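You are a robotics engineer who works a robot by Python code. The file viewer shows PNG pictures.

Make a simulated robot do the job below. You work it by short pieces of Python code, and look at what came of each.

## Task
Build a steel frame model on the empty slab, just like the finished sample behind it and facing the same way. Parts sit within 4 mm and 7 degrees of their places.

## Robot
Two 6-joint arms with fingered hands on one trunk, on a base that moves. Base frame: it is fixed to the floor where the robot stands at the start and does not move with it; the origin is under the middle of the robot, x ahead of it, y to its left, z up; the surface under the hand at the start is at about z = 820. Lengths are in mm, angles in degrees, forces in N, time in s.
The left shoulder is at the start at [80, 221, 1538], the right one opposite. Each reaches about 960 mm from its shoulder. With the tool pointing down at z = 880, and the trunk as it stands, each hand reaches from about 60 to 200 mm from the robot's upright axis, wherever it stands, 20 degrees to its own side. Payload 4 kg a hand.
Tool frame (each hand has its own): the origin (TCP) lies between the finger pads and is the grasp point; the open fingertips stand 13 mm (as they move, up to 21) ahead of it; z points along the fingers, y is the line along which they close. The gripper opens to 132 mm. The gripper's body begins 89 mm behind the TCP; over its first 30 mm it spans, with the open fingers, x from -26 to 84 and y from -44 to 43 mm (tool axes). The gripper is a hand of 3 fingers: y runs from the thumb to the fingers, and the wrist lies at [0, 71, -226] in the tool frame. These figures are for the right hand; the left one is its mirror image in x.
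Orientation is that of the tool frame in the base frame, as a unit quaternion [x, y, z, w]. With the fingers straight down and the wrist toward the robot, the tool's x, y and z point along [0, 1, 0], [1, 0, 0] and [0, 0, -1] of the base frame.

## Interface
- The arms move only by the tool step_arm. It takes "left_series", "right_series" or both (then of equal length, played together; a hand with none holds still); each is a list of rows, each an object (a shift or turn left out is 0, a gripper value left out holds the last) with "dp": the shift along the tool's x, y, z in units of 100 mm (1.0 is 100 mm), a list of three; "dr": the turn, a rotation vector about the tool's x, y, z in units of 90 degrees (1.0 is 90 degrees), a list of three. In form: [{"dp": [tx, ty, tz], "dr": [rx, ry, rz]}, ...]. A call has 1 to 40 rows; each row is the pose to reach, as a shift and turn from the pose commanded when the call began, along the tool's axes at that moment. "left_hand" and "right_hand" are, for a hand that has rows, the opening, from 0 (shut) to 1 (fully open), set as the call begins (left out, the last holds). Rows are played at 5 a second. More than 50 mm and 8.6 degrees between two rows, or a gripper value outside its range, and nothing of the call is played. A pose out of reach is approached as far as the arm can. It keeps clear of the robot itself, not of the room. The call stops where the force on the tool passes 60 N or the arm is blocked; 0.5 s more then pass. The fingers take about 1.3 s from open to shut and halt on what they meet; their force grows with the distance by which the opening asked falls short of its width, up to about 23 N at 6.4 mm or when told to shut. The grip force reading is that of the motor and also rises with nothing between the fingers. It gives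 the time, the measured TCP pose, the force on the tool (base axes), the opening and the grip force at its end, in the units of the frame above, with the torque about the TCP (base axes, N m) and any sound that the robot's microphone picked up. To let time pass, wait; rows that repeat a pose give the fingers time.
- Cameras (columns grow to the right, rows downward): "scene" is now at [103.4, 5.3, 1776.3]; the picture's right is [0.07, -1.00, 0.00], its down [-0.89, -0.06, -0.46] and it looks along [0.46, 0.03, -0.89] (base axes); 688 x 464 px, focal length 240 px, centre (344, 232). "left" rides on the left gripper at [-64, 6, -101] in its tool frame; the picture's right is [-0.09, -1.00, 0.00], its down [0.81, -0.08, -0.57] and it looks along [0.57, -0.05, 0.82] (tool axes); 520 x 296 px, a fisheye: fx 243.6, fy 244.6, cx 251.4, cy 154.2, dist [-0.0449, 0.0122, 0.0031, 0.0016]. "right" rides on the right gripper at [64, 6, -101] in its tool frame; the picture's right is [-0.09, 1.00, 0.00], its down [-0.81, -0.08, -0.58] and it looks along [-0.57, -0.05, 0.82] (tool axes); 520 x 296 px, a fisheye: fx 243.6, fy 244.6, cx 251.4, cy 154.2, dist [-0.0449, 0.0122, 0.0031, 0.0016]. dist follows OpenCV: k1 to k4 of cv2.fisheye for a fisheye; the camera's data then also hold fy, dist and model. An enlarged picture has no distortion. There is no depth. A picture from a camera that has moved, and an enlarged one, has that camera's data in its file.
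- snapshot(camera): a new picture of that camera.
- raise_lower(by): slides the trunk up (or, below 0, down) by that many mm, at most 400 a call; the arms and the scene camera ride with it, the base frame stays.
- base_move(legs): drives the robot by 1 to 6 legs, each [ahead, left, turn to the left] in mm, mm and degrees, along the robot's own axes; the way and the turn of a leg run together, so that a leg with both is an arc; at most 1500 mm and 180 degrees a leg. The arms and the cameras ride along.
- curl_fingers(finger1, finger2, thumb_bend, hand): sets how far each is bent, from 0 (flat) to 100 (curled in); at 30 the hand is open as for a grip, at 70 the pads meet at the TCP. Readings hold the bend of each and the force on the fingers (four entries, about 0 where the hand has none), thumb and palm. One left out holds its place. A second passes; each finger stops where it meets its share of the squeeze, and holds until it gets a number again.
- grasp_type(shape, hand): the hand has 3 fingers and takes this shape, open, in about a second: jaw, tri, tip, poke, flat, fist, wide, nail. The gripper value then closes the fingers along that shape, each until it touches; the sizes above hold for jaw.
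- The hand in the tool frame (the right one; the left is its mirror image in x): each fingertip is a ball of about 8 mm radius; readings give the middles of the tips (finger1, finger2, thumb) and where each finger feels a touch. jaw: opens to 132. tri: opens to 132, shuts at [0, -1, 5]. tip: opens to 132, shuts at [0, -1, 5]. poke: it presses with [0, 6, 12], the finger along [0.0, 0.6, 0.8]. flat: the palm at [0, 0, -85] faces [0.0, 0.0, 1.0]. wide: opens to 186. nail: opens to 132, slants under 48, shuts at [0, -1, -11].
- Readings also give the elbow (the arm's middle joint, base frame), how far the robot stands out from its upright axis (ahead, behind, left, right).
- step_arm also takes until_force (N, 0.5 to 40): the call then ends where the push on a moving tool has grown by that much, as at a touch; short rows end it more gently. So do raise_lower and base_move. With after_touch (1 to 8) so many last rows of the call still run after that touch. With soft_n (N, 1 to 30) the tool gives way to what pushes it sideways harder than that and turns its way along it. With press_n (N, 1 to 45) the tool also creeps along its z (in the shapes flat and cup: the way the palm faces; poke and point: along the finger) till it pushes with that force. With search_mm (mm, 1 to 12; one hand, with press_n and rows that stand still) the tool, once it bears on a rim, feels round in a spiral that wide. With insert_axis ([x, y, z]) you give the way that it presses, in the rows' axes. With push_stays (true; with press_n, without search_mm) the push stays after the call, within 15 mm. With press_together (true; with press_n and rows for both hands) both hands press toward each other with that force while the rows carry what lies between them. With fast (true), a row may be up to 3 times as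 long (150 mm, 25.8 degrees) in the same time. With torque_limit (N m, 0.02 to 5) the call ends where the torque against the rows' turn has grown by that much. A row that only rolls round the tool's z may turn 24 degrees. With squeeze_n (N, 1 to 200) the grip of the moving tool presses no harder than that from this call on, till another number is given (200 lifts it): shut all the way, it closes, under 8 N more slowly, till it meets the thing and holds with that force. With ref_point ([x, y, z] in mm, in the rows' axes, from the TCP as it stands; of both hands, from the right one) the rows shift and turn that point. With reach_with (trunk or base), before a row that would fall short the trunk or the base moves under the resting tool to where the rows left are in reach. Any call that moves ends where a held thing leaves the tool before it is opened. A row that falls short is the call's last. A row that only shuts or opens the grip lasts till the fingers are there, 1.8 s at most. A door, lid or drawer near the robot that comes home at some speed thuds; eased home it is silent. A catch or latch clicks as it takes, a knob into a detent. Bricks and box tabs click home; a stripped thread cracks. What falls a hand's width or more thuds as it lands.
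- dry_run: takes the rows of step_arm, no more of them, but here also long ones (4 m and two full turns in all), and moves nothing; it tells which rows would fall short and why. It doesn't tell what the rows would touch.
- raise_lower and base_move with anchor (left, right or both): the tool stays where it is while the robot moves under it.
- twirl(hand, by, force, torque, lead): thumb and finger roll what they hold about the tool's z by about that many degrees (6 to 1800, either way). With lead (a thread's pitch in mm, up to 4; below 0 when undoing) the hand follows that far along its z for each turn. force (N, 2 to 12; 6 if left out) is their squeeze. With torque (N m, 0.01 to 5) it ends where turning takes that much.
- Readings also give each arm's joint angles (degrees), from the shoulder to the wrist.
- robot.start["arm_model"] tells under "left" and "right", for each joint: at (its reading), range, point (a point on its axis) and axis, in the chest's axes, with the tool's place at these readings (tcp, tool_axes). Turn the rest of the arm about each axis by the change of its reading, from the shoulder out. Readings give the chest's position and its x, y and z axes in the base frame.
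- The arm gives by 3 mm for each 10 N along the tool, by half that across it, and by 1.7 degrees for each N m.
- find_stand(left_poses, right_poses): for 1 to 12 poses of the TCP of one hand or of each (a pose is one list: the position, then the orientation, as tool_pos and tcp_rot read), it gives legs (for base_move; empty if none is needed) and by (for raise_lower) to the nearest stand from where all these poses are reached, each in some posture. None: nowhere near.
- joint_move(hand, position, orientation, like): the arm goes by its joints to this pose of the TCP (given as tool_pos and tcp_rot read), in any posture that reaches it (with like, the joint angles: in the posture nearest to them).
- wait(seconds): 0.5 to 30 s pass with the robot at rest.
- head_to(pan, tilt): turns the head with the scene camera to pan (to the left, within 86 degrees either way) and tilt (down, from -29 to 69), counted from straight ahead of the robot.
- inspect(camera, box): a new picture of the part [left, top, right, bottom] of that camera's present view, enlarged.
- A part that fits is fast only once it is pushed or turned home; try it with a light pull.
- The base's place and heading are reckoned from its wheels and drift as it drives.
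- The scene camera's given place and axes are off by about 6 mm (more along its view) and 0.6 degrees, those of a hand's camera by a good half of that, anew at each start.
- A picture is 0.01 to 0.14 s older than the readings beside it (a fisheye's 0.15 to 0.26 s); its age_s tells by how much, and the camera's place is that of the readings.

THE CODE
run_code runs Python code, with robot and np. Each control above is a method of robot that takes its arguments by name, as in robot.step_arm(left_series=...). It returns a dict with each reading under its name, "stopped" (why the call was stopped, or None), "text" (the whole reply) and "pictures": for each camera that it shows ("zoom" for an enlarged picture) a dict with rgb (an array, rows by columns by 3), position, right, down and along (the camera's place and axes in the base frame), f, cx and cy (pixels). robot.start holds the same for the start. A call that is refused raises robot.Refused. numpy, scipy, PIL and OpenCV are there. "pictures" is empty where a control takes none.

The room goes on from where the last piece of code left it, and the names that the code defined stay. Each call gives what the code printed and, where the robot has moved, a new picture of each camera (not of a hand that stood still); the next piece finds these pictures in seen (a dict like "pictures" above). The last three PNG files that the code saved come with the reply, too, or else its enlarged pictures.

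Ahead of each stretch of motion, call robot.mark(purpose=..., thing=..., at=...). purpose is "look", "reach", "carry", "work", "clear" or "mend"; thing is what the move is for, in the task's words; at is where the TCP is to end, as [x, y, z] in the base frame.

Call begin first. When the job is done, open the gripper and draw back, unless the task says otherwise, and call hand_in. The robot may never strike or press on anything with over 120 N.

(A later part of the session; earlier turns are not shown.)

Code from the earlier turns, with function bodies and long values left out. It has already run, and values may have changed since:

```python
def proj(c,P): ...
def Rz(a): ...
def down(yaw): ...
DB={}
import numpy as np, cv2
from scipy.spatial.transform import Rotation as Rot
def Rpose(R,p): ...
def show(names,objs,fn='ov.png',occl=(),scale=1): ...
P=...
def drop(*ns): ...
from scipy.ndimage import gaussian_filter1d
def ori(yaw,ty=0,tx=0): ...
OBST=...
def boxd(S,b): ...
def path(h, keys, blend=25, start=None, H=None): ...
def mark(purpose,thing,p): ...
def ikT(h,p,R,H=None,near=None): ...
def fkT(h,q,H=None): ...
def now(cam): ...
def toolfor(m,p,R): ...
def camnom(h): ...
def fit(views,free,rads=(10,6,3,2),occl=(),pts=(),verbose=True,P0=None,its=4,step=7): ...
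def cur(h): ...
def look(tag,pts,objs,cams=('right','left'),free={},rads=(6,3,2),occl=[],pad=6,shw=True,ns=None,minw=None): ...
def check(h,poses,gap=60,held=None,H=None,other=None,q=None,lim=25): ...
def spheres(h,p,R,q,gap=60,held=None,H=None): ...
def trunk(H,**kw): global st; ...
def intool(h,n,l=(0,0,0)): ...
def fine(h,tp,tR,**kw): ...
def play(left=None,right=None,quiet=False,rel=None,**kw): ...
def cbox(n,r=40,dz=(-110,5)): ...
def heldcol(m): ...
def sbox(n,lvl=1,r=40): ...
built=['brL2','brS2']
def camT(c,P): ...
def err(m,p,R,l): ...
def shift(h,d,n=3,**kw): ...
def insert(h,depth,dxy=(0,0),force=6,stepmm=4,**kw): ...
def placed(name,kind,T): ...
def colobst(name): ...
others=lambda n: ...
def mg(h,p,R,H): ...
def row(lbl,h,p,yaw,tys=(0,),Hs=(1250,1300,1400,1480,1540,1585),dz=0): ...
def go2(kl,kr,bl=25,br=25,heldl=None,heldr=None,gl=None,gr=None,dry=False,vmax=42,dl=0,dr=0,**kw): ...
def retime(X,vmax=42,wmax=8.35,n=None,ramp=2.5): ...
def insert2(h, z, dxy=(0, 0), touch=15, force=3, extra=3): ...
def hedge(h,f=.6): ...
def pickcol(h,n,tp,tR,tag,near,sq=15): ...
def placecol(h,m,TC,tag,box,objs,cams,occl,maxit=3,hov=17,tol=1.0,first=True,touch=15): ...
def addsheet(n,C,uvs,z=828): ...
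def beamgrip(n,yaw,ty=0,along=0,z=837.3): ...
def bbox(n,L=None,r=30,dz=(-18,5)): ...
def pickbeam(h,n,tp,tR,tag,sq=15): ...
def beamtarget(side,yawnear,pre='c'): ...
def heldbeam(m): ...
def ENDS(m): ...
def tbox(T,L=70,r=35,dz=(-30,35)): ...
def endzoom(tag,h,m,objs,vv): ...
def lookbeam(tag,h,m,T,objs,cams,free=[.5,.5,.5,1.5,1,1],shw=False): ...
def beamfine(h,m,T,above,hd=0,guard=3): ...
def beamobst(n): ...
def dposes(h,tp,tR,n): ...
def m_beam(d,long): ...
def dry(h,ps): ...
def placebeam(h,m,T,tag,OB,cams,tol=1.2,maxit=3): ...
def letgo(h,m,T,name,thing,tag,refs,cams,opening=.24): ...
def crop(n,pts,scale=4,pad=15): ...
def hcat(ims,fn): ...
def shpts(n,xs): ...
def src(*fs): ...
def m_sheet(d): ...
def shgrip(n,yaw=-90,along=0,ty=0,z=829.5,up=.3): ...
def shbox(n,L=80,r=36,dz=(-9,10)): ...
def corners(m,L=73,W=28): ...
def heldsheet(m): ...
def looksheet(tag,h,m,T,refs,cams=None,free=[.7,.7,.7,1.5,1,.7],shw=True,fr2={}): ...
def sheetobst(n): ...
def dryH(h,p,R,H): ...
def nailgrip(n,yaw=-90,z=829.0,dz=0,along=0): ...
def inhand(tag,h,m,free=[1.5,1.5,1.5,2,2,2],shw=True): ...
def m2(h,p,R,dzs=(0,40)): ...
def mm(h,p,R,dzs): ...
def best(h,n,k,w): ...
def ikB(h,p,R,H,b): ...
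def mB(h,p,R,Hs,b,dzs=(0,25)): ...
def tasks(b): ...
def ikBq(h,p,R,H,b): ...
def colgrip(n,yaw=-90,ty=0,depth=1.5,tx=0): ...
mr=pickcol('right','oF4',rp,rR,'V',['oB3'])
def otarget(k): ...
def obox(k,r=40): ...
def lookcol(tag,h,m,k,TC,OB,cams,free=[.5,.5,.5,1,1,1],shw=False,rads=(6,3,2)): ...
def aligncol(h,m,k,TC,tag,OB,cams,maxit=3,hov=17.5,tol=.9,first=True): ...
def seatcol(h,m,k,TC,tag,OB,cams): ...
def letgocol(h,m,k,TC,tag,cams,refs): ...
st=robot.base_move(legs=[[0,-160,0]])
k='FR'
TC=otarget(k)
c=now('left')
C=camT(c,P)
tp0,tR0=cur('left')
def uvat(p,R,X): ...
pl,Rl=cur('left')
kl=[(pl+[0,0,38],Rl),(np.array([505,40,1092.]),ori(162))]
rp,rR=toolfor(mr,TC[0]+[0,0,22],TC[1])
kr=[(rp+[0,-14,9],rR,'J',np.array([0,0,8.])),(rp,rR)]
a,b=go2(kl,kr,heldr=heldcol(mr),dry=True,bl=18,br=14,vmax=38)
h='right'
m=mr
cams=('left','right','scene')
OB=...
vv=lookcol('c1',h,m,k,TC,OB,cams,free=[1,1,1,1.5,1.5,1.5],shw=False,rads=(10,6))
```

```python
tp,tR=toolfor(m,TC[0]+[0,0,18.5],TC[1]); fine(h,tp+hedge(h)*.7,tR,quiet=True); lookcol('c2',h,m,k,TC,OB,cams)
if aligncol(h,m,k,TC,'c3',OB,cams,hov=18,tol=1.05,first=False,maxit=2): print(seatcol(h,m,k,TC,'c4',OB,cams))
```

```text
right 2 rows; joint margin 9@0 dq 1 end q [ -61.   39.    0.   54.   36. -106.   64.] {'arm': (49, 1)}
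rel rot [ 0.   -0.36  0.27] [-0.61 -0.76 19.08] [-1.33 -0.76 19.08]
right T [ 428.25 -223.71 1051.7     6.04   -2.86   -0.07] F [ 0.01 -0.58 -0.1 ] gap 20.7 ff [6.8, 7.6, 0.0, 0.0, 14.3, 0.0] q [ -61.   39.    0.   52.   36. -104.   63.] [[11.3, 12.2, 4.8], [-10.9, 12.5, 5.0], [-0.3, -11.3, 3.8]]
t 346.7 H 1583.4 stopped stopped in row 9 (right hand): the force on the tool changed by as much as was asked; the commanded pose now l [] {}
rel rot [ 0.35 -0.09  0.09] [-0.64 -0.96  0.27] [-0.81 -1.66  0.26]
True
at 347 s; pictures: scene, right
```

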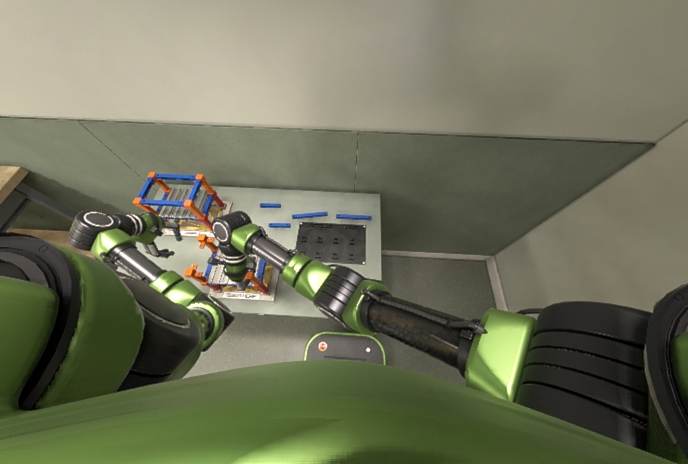

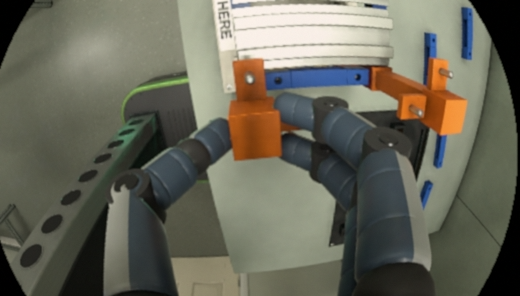

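```python
letgocol(h,m,k,TC,'c5',cams,['F1','R1','D3','slab'])
pl,Rl=cur('left'); pr,Rr=cur('right')
lp,lR=beamgrip('b2',P['b2'][5]+90); rp,rR=beamgrip('b5',P['b5'][5]+90,along=13); print(lp,rp)
kr=[(pr+[0,0,27],Rr),(pr+[5,-50,30],Rz(-4)@Rr),(rp+[0,0,175],rR,'J',np.array([0,0,0.]))]
kl=[(np.array([640,-130,1095.]),ori(172)),(lp+[0,10,130],lR),(lp+[0,0,45],lR)]
for dl in(8,12):
    a,b=go2(kl,kr,dry=True,br=16,dl=dl)
print([int(mg('right',*x,None)) for x in b])
```

```text
right T [ 426.76 -223.9  1053.      6.04   -2.86   -0.07] F [-0.38  0.34 -0.2 ] gap 33.8 ff [0.1, 0.1, 0.1, 0.0, 0.0, 0.0] q [ -61.   39.    0.   52.   36. -104.   63.] 
t 347.9 H 1583.4 stopped  [] {}
[[11.9, 25.0, 4.4], [-11.7, 25.1, 4.7], [-0.1, -26.2, 3.6]]
lc5 0.44; rc5 0.36; sc5 0.39
n_left_347.9 [-0.02  0.1  -0.31  0.09  0.07  0.01] +- [0.37 0.31 0.42 0.06 0.06 0.07]
n_right_347.9 [-1.27  0.53 -0.96  0.05 -0.02  0.19] +- [0.12 0.12 0.19 0.07 0.05 0.04]
n_scene_347.9 [ 0.49 -0.41 -0.35  0.03  0.05  0.04] +- [0.58 0.58 0.59 0.03 0.03 0.03]
oFR [ 427.09 -220.91 1056.21   -0.02    0.09   90.23] +- [0.12 0.14 0.13 0.08 0.12 0.14]
rel rot [-0.09 -0.02  0.33] [-0.42 -0.33 -0.02] [-0.46 -0.15 -0.02]
[ 742.57 -214.02  837.3 ] [ 809.99 -575.99  837.3 ]
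left 30 rows; joint margin 9@18 dq 10 end q [ 14.  23.   0.  48.  14. -33. 159.] {'arm': (48, 1)}
right 30 rows; joint margin 3@2 dq 12 end q [ -21.   36.    0.   50.  -17.  -49. -153.] {'oFR': (3, 0), 'oFRb': (18, 0), 'oFRc': (12, 0), 'oFRp': (19, 0), 'oFRq': (5, 0), 'arm': (48, 1)}
every row is in reach
left 30 rows; joint margin 9@22 dq 10 end q [ 14.  23.   0.  48.  14. -33. 159.] {'arm': (48, 1)}
right 30 rows; joint margin 3@2 dq 12 end q [ -21.   36.    0.   50.  -17.  -49. -153.] {'oFR': (3, 0), 'oFRb': (18, 0), 'oFRc': (12, 0), 'oFRp': (19, 0), 'oFRq': (5, 0), 'arm': (48, 1)}
every row is in reach
[10, 6, 3, 3, 3, 5, 7, 9, 11, 14, 17, 19, 22, 25, 28, 31, 34, 37, 39, 42, 45, 47, 50, 46, 40, 33, 28, 23, 20, 19]
at 348 s; pictures: scene, right, ov.png
```

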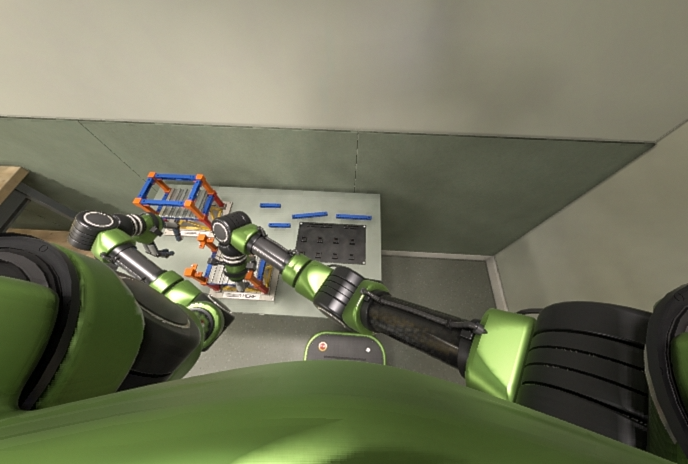

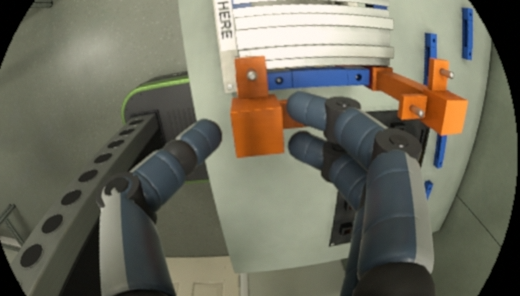

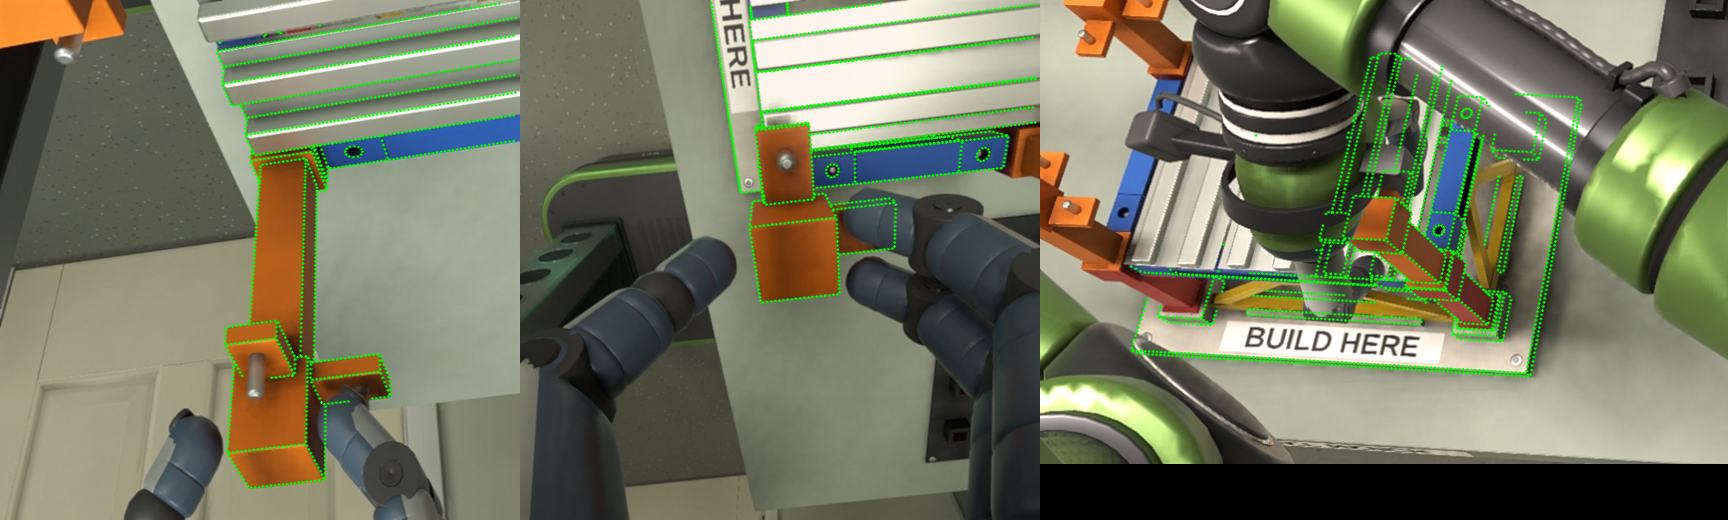

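```python
kr=[(pr+[0,0,29],Rr),(pr+[5,-50,30],Rz(-5)@Rr),(rp+[0,0,195],rR,'J',np.array([0,0,0.]))]
a,b=go2(kl,kr,dry=True,br=14,dl=10); print([(x[0]-pr).round() for x in b[:4]])
mark('reach','short blue beam',lp); go2(kl,kr,br=14,dl=10)
trunk(1563)
h='left'; n='b2'
vv=look('d',bbox(n),[n],cams=(h,'scene'),free={n:[1.5,1.5,0,0,0,1.5]},rads=(10,6,3,2)); print(intool(h,n))
```

```text
left 30 rows; joint margin 9@20 dq 10 end q [ 14.  23.   0.  48.  14. -33. 159.] {'arm': (48, 1)}
right 30 rows; joint margin 3@3 dq 12 end q [ -21.   35.    0.   55.  -16.  -52. -154.] {'oFR': (4, 0), 'oFRb': (18, 0), 'oFRc': (12, 0), 'oFRp': (19, 0), 'oFRq': (5, 0), 'arm': (48, 1)}
every row is in reach
[array([ 0., -0.,  8.]), array([ 1., -9., 29.]), array([  6., -48.,  30.]), array([ 22., -64.,  28.])]
left 30 rows; joint margin 9@20 dq 10 end q [ 14.  23.   0.  48.  14. -33. 159.] {'arm': (48, 1)}
right 30 rows; joint margin 3@3 dq 12 end q [ -21.   35.    0.   55.  -16.  -52. -154.] {'oFR': (4, 0), 'oFRb': (18, 0), 'oFRc': (12, 0), 'oFRp': (19, 0), 'oFRq': (5, 0), 'arm': (48, 1)}
left T [ 741.79 -216.71  880.2     0.16   -0.04 -178.11] F [-0.62 -0.68  0.4 ] gap 34.2 ff [0.0, 0.0, 0.1, 0.0, 0.0, 0.0] q [ 14.  23.   0.  48.  15. -33. 158.] 
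right T [ 808.95 -574.72 1033.     -0.04   -0.16 -179.96] F [-0.4   0.11  0.5 ] gap 33.9 ff [0.1, 0.1, 0.1, 0.0, 0.1, 0.0] q [ -21.   34.    0.   56.  -16.  -53. -154.] 
t 354.4 H 1582.8 stopped  [] {}
err left [-0.77 -2.69 -2.1 ] [-0.16  0.04 -0.33]
err right [-1.05  1.26  0.7 ] [0.04 0.16 0.23]
left T [ 742.12 -216.55  861.5     0.16   -0.04 -178.11] F [-0.21  0.24  0.4 ] gap 34.2 ff [0.0, 0.0, 0.1, 0.1, 0.0, 0.0] q [ 14.  23.   0.  48.  14. -33. 158.] 
right T [ 808.34 -575.18 1013.7    -0.04   -0.16 -179.96] F [ 0.64 -0.48 -0.8 ] gap 33.9 ff [0.0, 0.1, 0.0, 0.0, 0.0, 0.0] q [ -21.   34.    0.   56.  -16.  -53. -154.] 
t 355.5 H 1565.2 stopped  [] {}
ld/b2 188/211 0.17; sd/b2 54/113 0.33
n_left_355.5 [-0.09  0.38  0.15  0.02  0.    0.  ] +- [0.68 0.67 0.2  0.09 0.1  0.1 ]
n_scene_355.5 [-0.02 -0.05 -0.04 -0.02  0.01 -0.01] +- [0.76 0.75 0.78 0.06 0.05 0.09]
b2 [ 743.35 -215.15  836.      0.      0.     92.11] +- [0.68 0.68 0.11]
[-1.04 -1.37 23.74]
at 356 s; pictures: scene, right, left, ov.png
```

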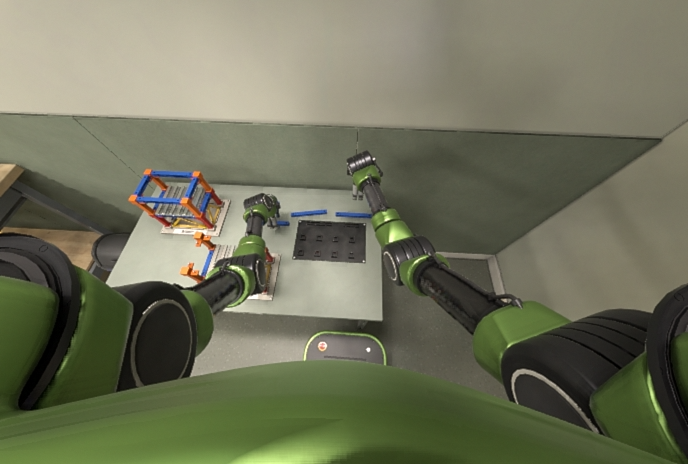

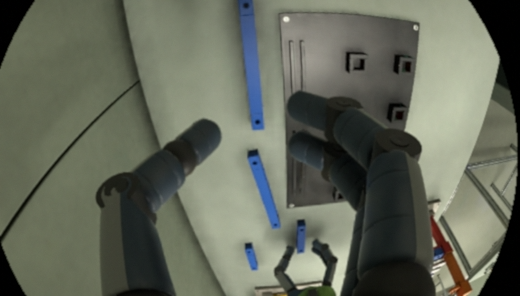

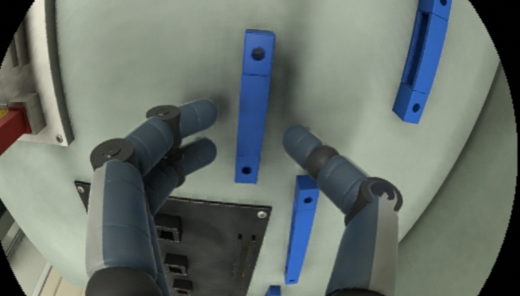

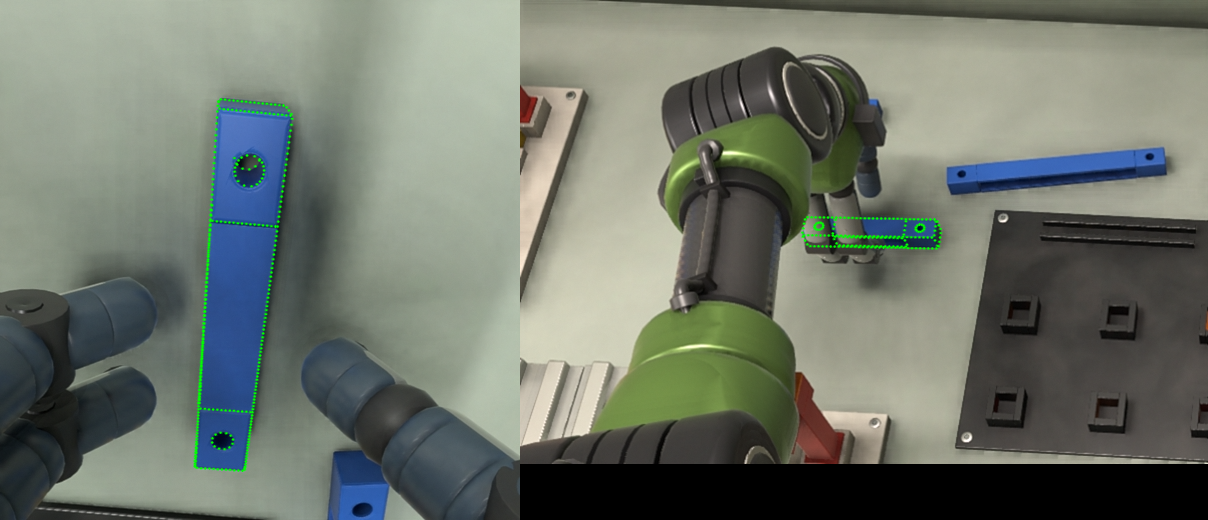

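```python
lp,lR=beamgrip(n,P[n][5]+90); m=pickbeam(h,n,lp,lR,'d1'); print(m,P[m])
T=beamtarget('R',-90+P[m][5],pre='o'); lp,lR=toolfor(m,T[0]+[0,0,27],T[1]); print(T[0],Rpose(lR@down(0).T,lp),ikT(h,lp,lR))
pl,Rl=cur(h)
for bump in((30,-10,30),(40,-30,40)):
    kl=[(pl+[0,0,35],Rl),(lp+[15,-10,14],lR,'J',np.array(bump,float)),(lp,lR)]
    ps=retime(path(h,kl,blend=18),vmax=40); check(h,ps,16,heldbeam(m)); dry(h,ps)
for p,R in ps[::3]: print(Rpose(R@down(0).T,p).round(),int(ikT('left',p,R)[0]))
```

```text
ld1/b2 185/209 0.21
n_left_357.4 [-1.46  0.84 -0.52  0.02 -0.   -0.01] +- [0.03 0.08 0.17 0.09 0.1  0.05]
grip error in tool [0.22 0.63 0.32] None [0.0, 0.0, 0.0, 0.0, 0.1, 0.0]
left T [ 743.73 -216.55  837.     -0.3    -0.17 -177.6 ] F [0.45 0.78 0.1 ] gap 11.9 ff [6.2, 6.5, 0.0, 0.0, 13.5, 0.0] q [ 14.  27.   0.  38.  16. -26. 156.] [[-11.8, 10.0, 2.8], [12.6, 9.9, 3.0], [-0.4, -6.1, 1.3]]
t 359.0 H 1565.2 stopped  [] {}
[[-11.5, 12.2, 3.6], [12.2, 12.7, 3.6], [0.2, -9.4, 2.7]]
ld1g/b2_h 42/207 0.45
n_left_359.0 [-1.46  0.84 -0.52  0.02 -0.   -0.01] +- []
b2_h [ -1.32  -0.2    3.9   -2.49   0.63 -89.18] +- [0.16 0.17 0.45 1.18 0.42 0.27]
b2_h [ -1.32  -0.2    3.9   -2.49   0.63 -89.18]
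pin distance 77.33786842367522
[ 491.77 -220.84 1053.39] [ 491.9  -222.33 1076.54   -0.59   -2.5   -90.82] (np.float64(10.241150234327222), array([  10.62,   -8.38,    0.  ,  124.96,  -38.54, -104.76, -115.24]))
left 39 rows; joint margin 8@36 dq 10 end q [  11.   -8.    0.  125.  -39. -105. -115.] {'table': (9, 0), 'oBR': (-18, 27), 'oBRb': (-9, 25), 'oBRp': (-2, 26), 'oBRc': (-9, 26), 'oBRq': (6, 28), 'oFR': (8, 38), 'oFRq': (14, 38)}
every row is in reach
left 39 rows; joint margin 8@36 dq 10 end q [  11.   -8.    0.  125.  -39. -105. -115.] {'table': (9, 0), 'oBR': (-10, 27), 'oBRb': (3, 26), 'oBRc': (9, 26), 'oBRp': (10, 27), 'oBRq': (23, 28), 'oFR': (8, 38), 'oFRq': (14, 38)}
every row is in reach
[ 742. -216.  844.   -0.   -0. -178.] 14
[ 737. -221.  889.  -11.   -3.  170.] 19
[ 728. -229.  915.  -24.  -12.  153.] 34
[ 718. -237.  940.  -35.  -24.  137.] 51
[ 707. -244.  964.  -40.  -39.  121.] 56
[ 694. -249.  987.  -38.  -54.  100.] 51
[ 677. -253. 1008.  -19.  -66.   63.] 45
[ 658. -254. 1027.   20.  -66.    8.] 39
[ 636. -254. 1043.   38.  -53.  -27.] 33
[ 609. -252. 1057.   39.  -37.  -46.] 27
[ 579. -247. 1070.   31.  -21.  -60.] 20
[ 546. -241. 1080.   18.   -9.  -74.] 13
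[ 511. -233. 1089.    2.   -3.  -89.] 7
at 359 s; pictures: scene, left, ov.png
```

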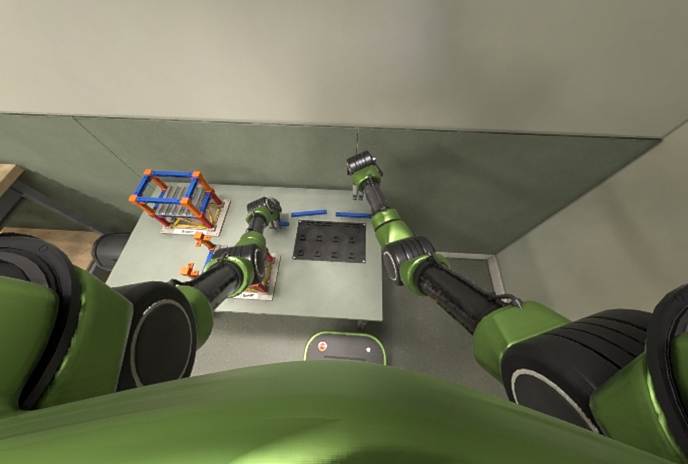

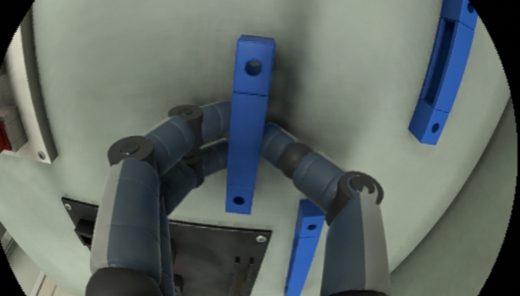

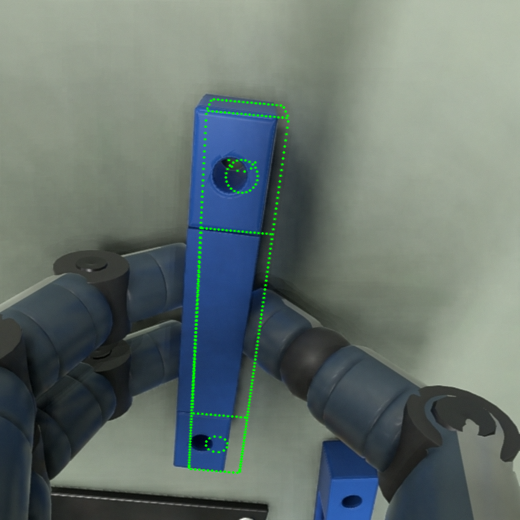

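```python
P[m][:]=[1.2,-.2,4.6,-5,0,-89.5]
fit({'ld1g':[m]},{m:[1.5,1.5,1.5,3,3,2]},rads=(10,6,3,2)); show(['ld1g'],{'ld1g':[m]},'ov.png')
from scipy.ndimage import maximum_filter1d
def swing(h,pts,w0,w1,R0,R1,marg=7,N=48,H=None):
    # keys along a polyline while the yaw runs w0->w1, leaning outward no more than the wrist needs
    pts=np.array(pts,float); s=np.r_[0,np.cumsum(np.linalg.norm(np.diff(pts,axis=0),axis=1))]; u=np.linspace(0,1,N+1)
    X=np.stack([gaussian_filter1d(np.r_[2*pts[0,i]-np.interp(u,s/s[-1],pts[:,i])[:0:-1],np.interp(u,s/s[-1],pts[:,i]),2*pts[-1,i]-np.interp(u,s/s[-1],pts[:,i])[-2::-1]],N/12)[N:2*N+1] for i in range(3)],1)
    e0=Rot.from_matrix(down(w0).T@R0).as_rotvec(); e1=Rot.from_matrix(down(w1).T@R1).as_rotvec(); sh=fkT(h,np.array(st[h+'_joint angles']),H)[2][1]
    def RR(i,a):
        d=X[i,:2]-sh[:2]; d/=np.linalg.norm(d)
        return Rot.from_rotvec(np.radians(a)*np.array([d[1],-d[0],0])).as_matrix()@down(w0+(w1-w0)*u[i])@Rot.from_rotvec(e0+(e1-e0)*u[i]).as_matrix()
    A=[]
    for i in range(N+1):
        r=[]
        for a in range(0,70,3):
            r.append(ikT(h,X[i],RR(i,a),H)[0])
            if r[-1]>=marg: break
        A.append(3*int(np.argmax(r)))
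    A=gaussian_filter1d(maximum_filter1d(np.array(A,float),5,mode='nearest'),2.5,mode='nearest'); A=A*np.minimum(1,np.minimum(u,1-u)*N/4)
    return [(X[i],RR(i,A[i])) for i in range(1,N+1)],A
T=beamtarget('R',-90+P[m][5],pre='o'); lp,lR=toolfor(m,T[0]+[0,0,27],T[1]); print(Rpose(lR@down(0).T,lp),ikT(h,lp,lR))
keys,A=swing(h,[pl+[0,0,40],(700,-290,990),(620,-335,1070),(520,-300,1095),lp+[0,-12,12]],182.4,-90.8,Rl,lR); print(A.round())
kl=[(pl+[0,0,40],Rl)]+keys+[(lp,lR)]
ps=retime(path(h,kl,blend=14),vmax=40); check(h,ps,16,heldbeam(m)); dry(h,ps)
for p,R in ps[::3]: print(Rpose(R@down(0).T,p).round(),int(ikT('left',p,R)[0]))
```

```text
ld1g/b2_h 177/210 0.25
b2_h [  2.26  -0.15   4.63  -4.29  -0.64 -90.77] +- [0.03 0.11 0.24 0.73 0.23 0.06]
pin distance 77.33786842367522
[ 491.94 -218.93 1075.6     0.58   -4.3   -89.22] (np.float64(10.435326725097752), array([  12.68,   -8.47,    0.  ,  125.2 ,  -36.35, -104.56, -114.38]))
[ 0.  0.  0.  0.  0.  0.  0.  0.  0.  0.  0.  0.  1.  1.  3.  5.  8. 12. 16. 20. 24. 28. 31. 34. 36. 38. 40. 41. 41. 42. 42. 42. 42. 42. 42. 42. 42. 41. 41. 39. 38. 36. 34. 31. 28. 18. 11.  5.  0.]
left 40 rows; joint margin 7@25 dq 11 end q [  13.   -8.    0.  125.  -36. -105. -114.] {'table': (10, 0), 'oBR': (8, 39), 'oFR': (8, 39), 'oBRp': (15, 39), 'oFRq': (14, 39)}
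every row is in reach
[ 742. -216.  844.   -0.   -0. -178.] 14
[ 735. -229.  897.   -0.   -0.  167.] 31
[ 723. -250.  929.   -0.   -1.  142.] 51
[ 709. -271.  961.   -0.   -1.  118.] 33
[ 693. -289.  991.   -7.   -2.   94.] 19
[ 674. -303. 1014.  -20.   -9.   75.] 14
[ 652. -316. 1037.  -27.  -23.   58.] 13
[ 624. -324. 1059.  -22.  -38.   36.] 10
[ 591. -322. 1075.   -1.  -45.    4.] 7
[ 557. -310. 1085.   22.  -40.  -29.] 8
[ 528. -291. 1090.   33.  -25.  -53.] 12
[ 508. -264. 1090.   28.   -9.  -69.] 12
[ 498. -244. 1089.    9.   -3.  -81.] 7
[ 492. -219. 1076.    1.   -4.  -89.] 10
at 359 s; pictures: scene, ov.png
```

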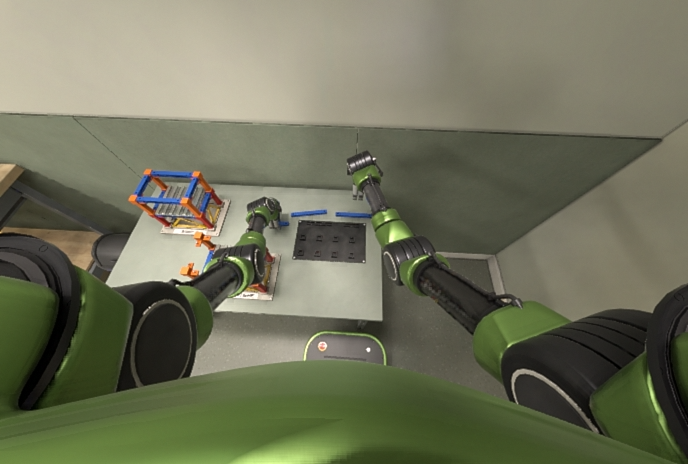

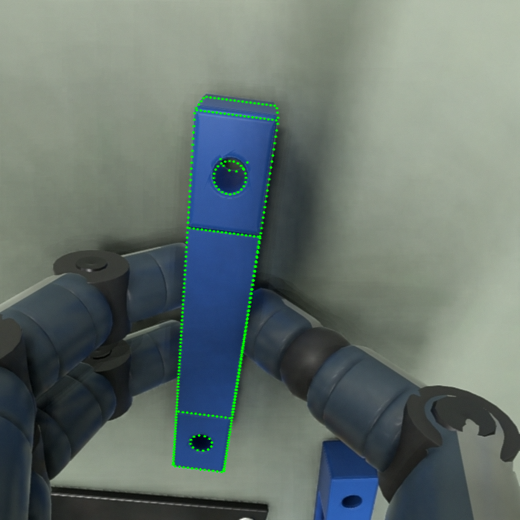

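```python
mark('carry','short blue beam to the top right side',toolfor(m,*T)[0]); play(left=ps)
OB={'left':[m,'oFR','oBR','R1','D3'],'scene':[m,'oFR','oBR','oFL','oBL','D1','D2','slab']}
vv=lookbeam('e',h,m,T,OB,('left','scene'),free=[1,1,1,2,1.5,1.5],shw=True)
```

```text
left T [ 491.05 -218.08 1076.      0.76   -4.14  -88.95] F [ 0.22 -0.01 -0.8 ] gap 8.6 ff [8.7, 9.4, 0.0, 0.0, 15.8, 0.1] q [  13.   -9.    0.  125.  -36. -104. -114.] [[-10.3, 8.5, 2.7], [11.1, 10.0, 2.3], [-0.1, -7.4, 1.8]]
t 367.6 H 1563.8 stopped  [] {}
b2_h [  1.97  -0.59   4.54  -3.91   0.34 -90.4 ]
rel rot [-0.53 -1.01  0.64] [-2.11  0.54 26.97] [-2.13  1.42 28.35]
at 368 s; pictures: scene, left, ov.png
```

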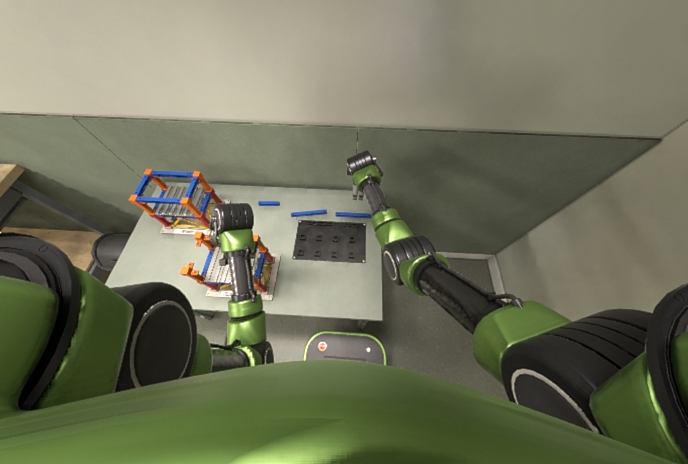

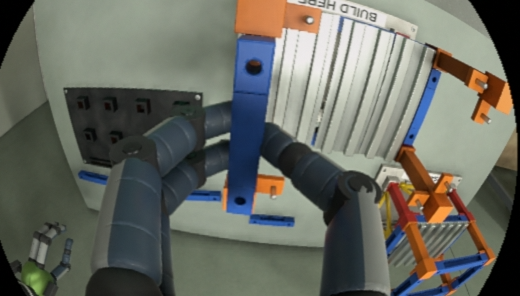

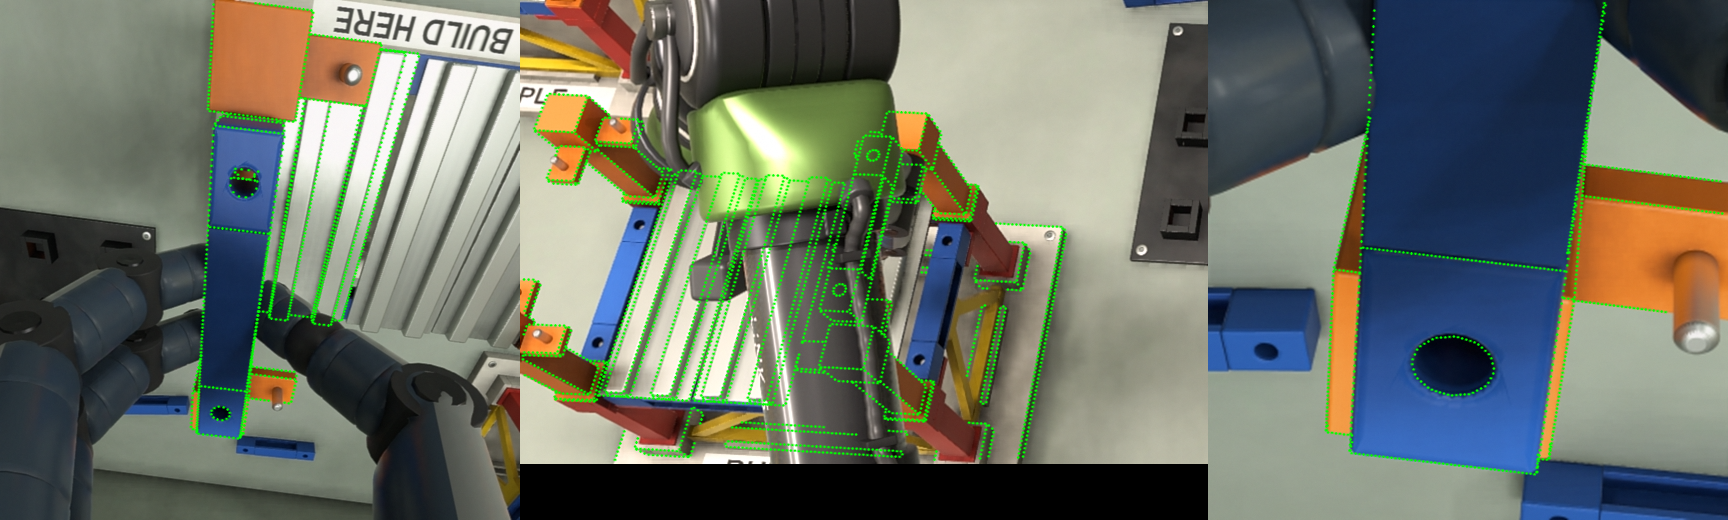

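```python
OB={'left':[m,'oFR','oBR','R1','D3']}
ok=placebeam(h,m,T,'f',OB,('left',)); print(ok)
ks=[k_ for k_ in DB if k_.startswith('lf')][-3:]; show(ks,{n_:[m,'oFR','oBR'] for n_ in ks},'ov.png',occl=built)
```

```text
b2_h [  1.92  -0.62   4.56  -3.8    0.28 -90.41]
rel rot [-0.23  0.12 -0.26] [-0.82 -0.32 14.15] [-0.82 -0.67 13.99]
left T [ 493.72 -219.26 1049.     -0.32   -3.83  -89.74] F [-0.81 -0.81  0.  ] gap 8.5 ff [9.8, 10.0, 0.0, 0.0, 16.4, 0.1] q [  12.   -9.    0.  121.  -36. -101. -112.] [[-11.8, 9.3, 4.2], [12.2, 10.5, 4.4], [-0.2, -7.1, 2.6]]
t 371.2 H 1563.7 stopped stopped in row 8 (left hand): the force on the tool changed by as much as was asked; the commanded pose now li [] {}
b2_h [  1.93  -0.56   4.53  -3.83   0.23 -90.5 ]
rel rot [-0.28  0.19 -0.36] [-0.29  0.24  0.63] [-0.3  -0.25  0.36]
True
at 371 s; pictures: scene, left, ov.png
```

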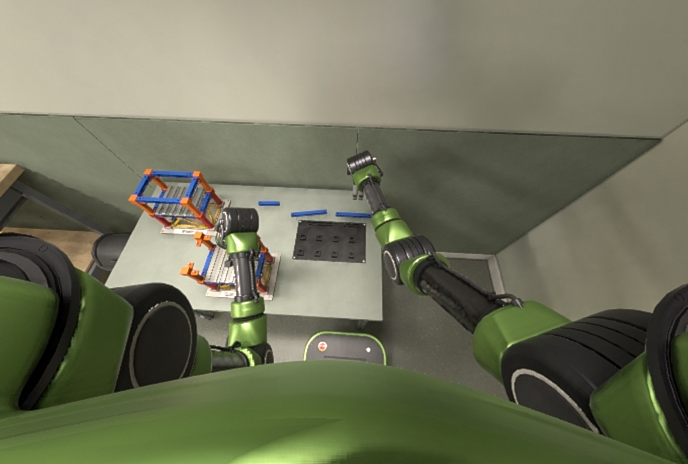

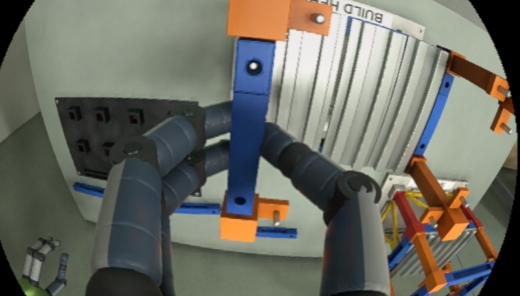

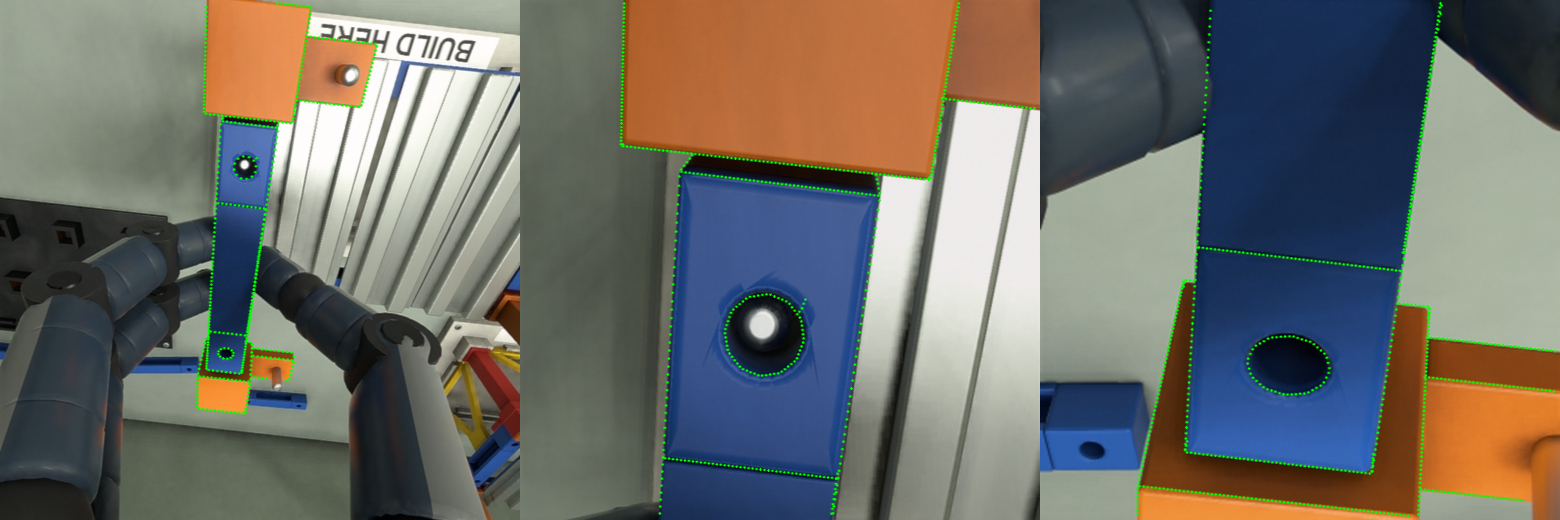

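```python
letgo(h,m,T,'R2','short blue beam','g',['oFR','oBR'],('left',),opening=.25); drop(m)
OBST['top']=(415,569,-234,-7,1030,1056)
def stat(lbl,h_,p,R,H):
    m_,q=ikT(h_,p,R,H)
    if q is None: print(lbl,H,'--'); return
    S=spheres(h_,np.array(p,float),R,q,34,None,H)[7:]; pts=fkT(h_,q,H)[2]
    print(lbl,H,'margin',int(m_),'q',q.round(),'clear',{k_:int(boxd(S,OBST[k_]).min()) for k_ in('top','sample','table')},'elbow',pts[3].round())
for H in(1418,1455,1490):
    stat('lb2','left',*beamgrip('lb2',P['lb2'][5]+90),H); stat('b3 ','left',*beamgrip('b3',P['b3'][5]+90,along=-13),H); stat('b5 ','right',*beamgrip('b5',P['b5'][5]+90,along=13),H)
    stat('B  ','left',np.array([557,-107,1077.]),ori(180,0,-4.5),H); stat('L  ','left',np.array([492,-20,1077.]),ori(-90,0,-4.5),H); stat('F  ','right',np.array([427,-133,1049.]),ori(180,0,-4.5),H)
OBST.pop('top')
```

```text
left T [ 493.46 -219.11 1049.1    -0.18   -3.75  -89.75] F [ 0.42 -1.28  0.  ] gap 32.8 ff [0.0, 0.0, 0.1, 0.0, 0.1, 0.0] q [  12.   -9.    0.  121.  -36. -101. -112.] 
t 372.6 H 1563.8 stopped  [] {}
[[-12.6, 24.2, 4.5], [12.2, 25.6, 5.2], [0.4, -24.5, 4.3]]
lg/R2 129/141 0.19; lg/oFR 67/76 0.17; lg/oBR 52/52 0.14; lg/slab 57/58 0.08
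n_left_372.6 [-1.31  0.21  0.1  -0.04  0.06  0.01] +- [0.27 0.26 0.26 0.07 0.07 0.07]
R2 [ 491.56 -220.76 1053.66   -0.09    0.2  -180.19] +- [0.31 0.27 0.43 1.02 0.37 0.12]
oFR [ 427.13 -221.25 1056.18    0.04   -0.02   89.82] +- [0.28 0.28 0.18 0.33 0.28 0.28]
oBR [ 556.68 -220.66 1056.      0.04    0.16 -179.61] +- [0.35 0.29 0.19 0.39 0.41 0.58]
rel rot [ 0.09 -0.2  -0.2 ] [-0.14  0.24  0.14] [-0.14 -0.02  0.42]
lb2 1418 margin 15 q [ 18.  46.   0.  31.  16. -38. 156.] clear {'top': 34, 'sample': 131, 'table': 4} elbow [ 468. -249. 1183.]
b3  1418 margin 6 q [  -1.   27.    0.   64.   -9.  -51. -166.] clear {'top': 44, 'sample': 323, 'table': 4} elbow [ 389. -342. 1100.]
b5  1418 margin 20 q [ -21.   36.    0.   48.  -18.  -47. -152.] clear {'top': 319, 'sample': 585, 'table': 4} elbow [ 419. -692. 1138.]
B   1418 margin 5 q [  37.   16.    0.  124.   22. -109.  157.] clear {'top': 11, 'sample': 185, 'table': 177} elbow [ 302. -253. 1069.]
L   1418 margin 3 q [  42.   18.    0.  122.  -28. -112. -148.] clear {'top': 10, 'sample': 187, 'table': 180} elbow [ 301. -238. 1073.]
F   1418 margin 23 q [ -74.   56.    0.   48.  -34.  -92. -111.] clear {'top': -20, 'sample': 277, 'table': 214} elbow [ 275. -461. 1238.]
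lb2 1455 --
b3  1455 margin 7 q [  -1.   28.    0.   56.  -10.  -44. -164.] clear {'top': 64, 'sample': 323, 'table': 4} elbow [ 395. -342. 1141.]
b5  1455 margin 24 q [ -21.   39.    0.   36.  -21.  -39. -147.] clear {'top': 319, 'sample': 585, 'table': 4} elbow [ 434. -687. 1189.]
B   1455 margin 11 q [  37.   12.    0.  122.   21. -103.  154.] clear {'top': 11, 'sample': 185, 'table': 208} elbow [ 283. -268. 1097.]
L   1455 margin 8 q [  42.   14.    0.  120.  -27. -106. -146.] clear {'top': 10, 'sample': 187, 'table': 211} elbow [ 283. -254. 1101.]
F   1455 margin 27 q [ -74.   55.    0.   43.  -34.  -87. -108.] clear {'top': -20, 'sample': 277, 'table': 214} elbow [ 275. -464. 1270.]
lb2 1490 --
b3  1490 margin 9 q [  -1.   30.    0.   46.  -12.  -37. -162.] clear {'top': 79, 'sample': 323, 'table': 4} elbow [ 409. -342. 1185.]
b5  1490 --
B   1490 margin 17 q [ 37.   9.   0. 119.  20. -98. 152.] clear {'top': 11, 'sample': 185, 'table': 239} elbow [ 266. -280. 1126.]
L   1490 margin 13 q [  42.   11.    0.  117.  -26. -101. -143.] clear {'top': 10, 'sample': 187, 'table': 242} elbow [ 268. -267. 1129.]
F   1490 margin 32 q [ -74.   55.    0.   37.  -35.  -82. -104.] clear {'top': -20, 'sample': 277, 'table': 214} elbow [ 275. -463. 1307.]
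at 373 s; pictures: scene, left, ov.png
```

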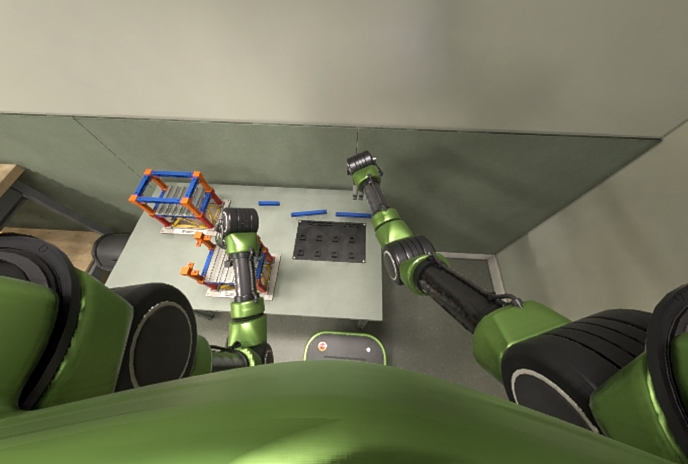

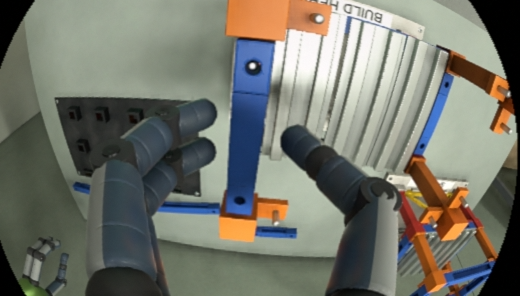

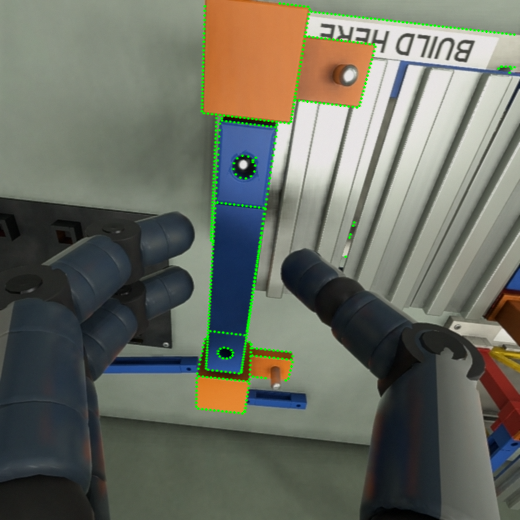

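```python
lp,lR=beamgrip('b3',P['b3'][5]+90,along=-13); rp,rR=beamgrip('b5',P['b5'][5]+90,along=13); dH=st['chest position'][2]-1455
pl,Rl=cur('left'); pr,Rr=cur('right')
kl=[(pl+[0,0,32],Rl),(np.array([560,-300,1080.]),ori(-112,0,-2)),(lp+[0,0,27+dH],lR)]
kr=[(rp+[0,0,27+dH],rR)]
a,b=go2(kl,kr,dry=True,bl=16,dr=8); print([(x[0]-pl).round() for x in a[:4]],[int(mg('left',*x,None)) for x in a])
```

```text
left 13 rows; joint margin 7@12 dq 10 end q [  -1.   27.    0.   62.   -9.  -49. -165.] {'oBRb': (22, 0), 'oBRp': (20, 2), 'oFRc': (22, 0), 'oFRq': (24, 0), 'R2': (7, 0), 'oBR': (20, 2)}
right 13 rows; joint margin 17@0 dq 4 end q [ -21.   37.    0.   45.  -19.  -45. -151.] {}
every row is in reach
[array([ 0., -0.,  8.]), array([ 4., -4., 31.]), array([ 27., -33.,  32.]), array([ 52., -62.,  31.])] [12, 9, 11, 13, 17, 24, 31, 34, 28, 21, 13, 8, 6]
at 373 s; pictures: scene
```

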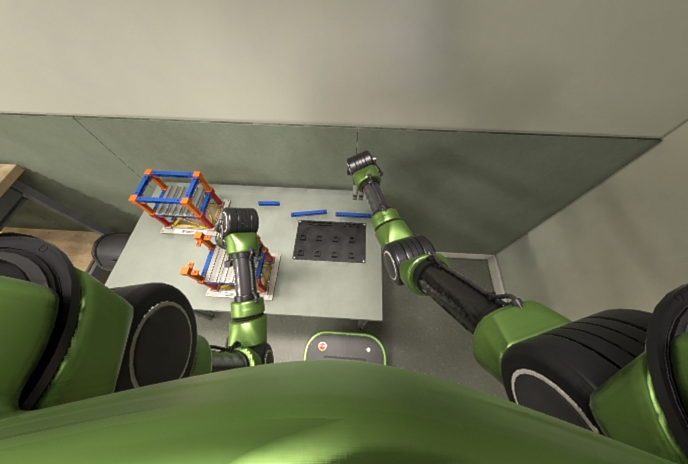

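```python
mark('reach','long blue beams',lp); go2(kl,kr,bl=16,dr=8)
print(check('left',[(cur('left')[0]-[0,0,dH],cur('left')[1])],34,H=1455))
trunk(1455)
vv=look('h',{'left':bbox('b3'),'right':bbox('b5')},{'left':['b3'],'right':['b5']},cams=('left','right'),free={'b3':[1.5,1.5,0,0,0,1.5],'b5':[1.5,1.5,0,0,0,1.5]},rads=(12,6,3,2)); print(intool('left','b3'),intool('right','b5'))
```

```text
left 13 rows; joint margin 7@12 dq 10 end q [  -1.   27.    0.   62.   -9.  -49. -165.] {'oBRb': (22, 0), 'oBRp': (20, 2), 'oFRc': (22, 0), 'oFRq': (24, 0), 'R2': (7, 0), 'oBR': (20, 2)}
right 13 rows; joint margin 17@0 dq 4 end q [ -21.   37.    0.   45.  -19.  -45. -151.] {}
left T [ 805.7  -338.12  973.5    -0.1     0.21 -170.21] F [-0.19  0.68  0.9 ] gap 32.9 ff [0.1, 0.0, 0.0, 0.0, 0.0, 0.0] q [  -1.   26.    0.   62.  -10.  -49. -165.] 
right T [ 808.35 -574.15  971.7    -0.1    -0.06 -179.96] F [ 0.82  1.03 -0.7 ] gap 33.9 ff [0.0, 0.0, 0.0, 0.0, 0.0, 0.0] q [ -21.   36.    0.   46.  -18.  -45. -151.] 
t 375.8 H 1563.1 stopped  [] {}
err left [ 0.68 -0.62  0.4 ] [ 0.13 -0.19  0.05]
err right [-1.64  1.84 -1.4 ] [0.1  0.06 0.23]
left 1 rows; joint margin 7@0 dq 0 end q [  -1.   27.    0.   62.  -10.  -49. -165.] {}
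(np.float64(6.787083843167949), {})
left T [ 804.77 -337.94  864.5    -0.04    0.36 -170.21] F [-0.36 -0.83 -0.1 ] gap 32.9 ff [0.0, 0.0, 0.0, 0.1, 0.0, 0.0] q [  -1.   26.    0.   62.  -10.  -49. -165.] 
right T [ 809.31 -575.51  865.1    -0.04   -0.16  179.84] F [-0.32  0.65 -0.2 ] gap 33.9 ff [0.0, 0.0, 0.0, 0.1, 0.0, 0.1] q [ -21.   37.    0.   45.  -18.  -45. -151.] 
t 377.7 H 1456.9 stopped  [] {}
lh/b3 286/293 0.16; rh/b5 227/245 0.11
n_left_377.7 [ 0.05  0.22  1.09 -0.   -0.04  0.  ] +- [0.71 0.71 0.21 0.09 0.09 0.1 ]
n_right_377.7 [ 0.09  0.16 -0.66  0.03 -0.    0.  ] +- [0.71 0.71 0.22 0.09 0.1  0.1 ]
b3 [ 807.42 -351.03  838.      0.      0.     99.63] +- [0.71 0.71 0.11]
b5 [ 810.12 -563.56  838.      0.      0.     89.59] +- [0.71 0.71 0.11]
[13.58 -0.1  27.68] [-11.75  -0.76  26.55]
at 378 s; pictures: scene, right, left, ov.png
```

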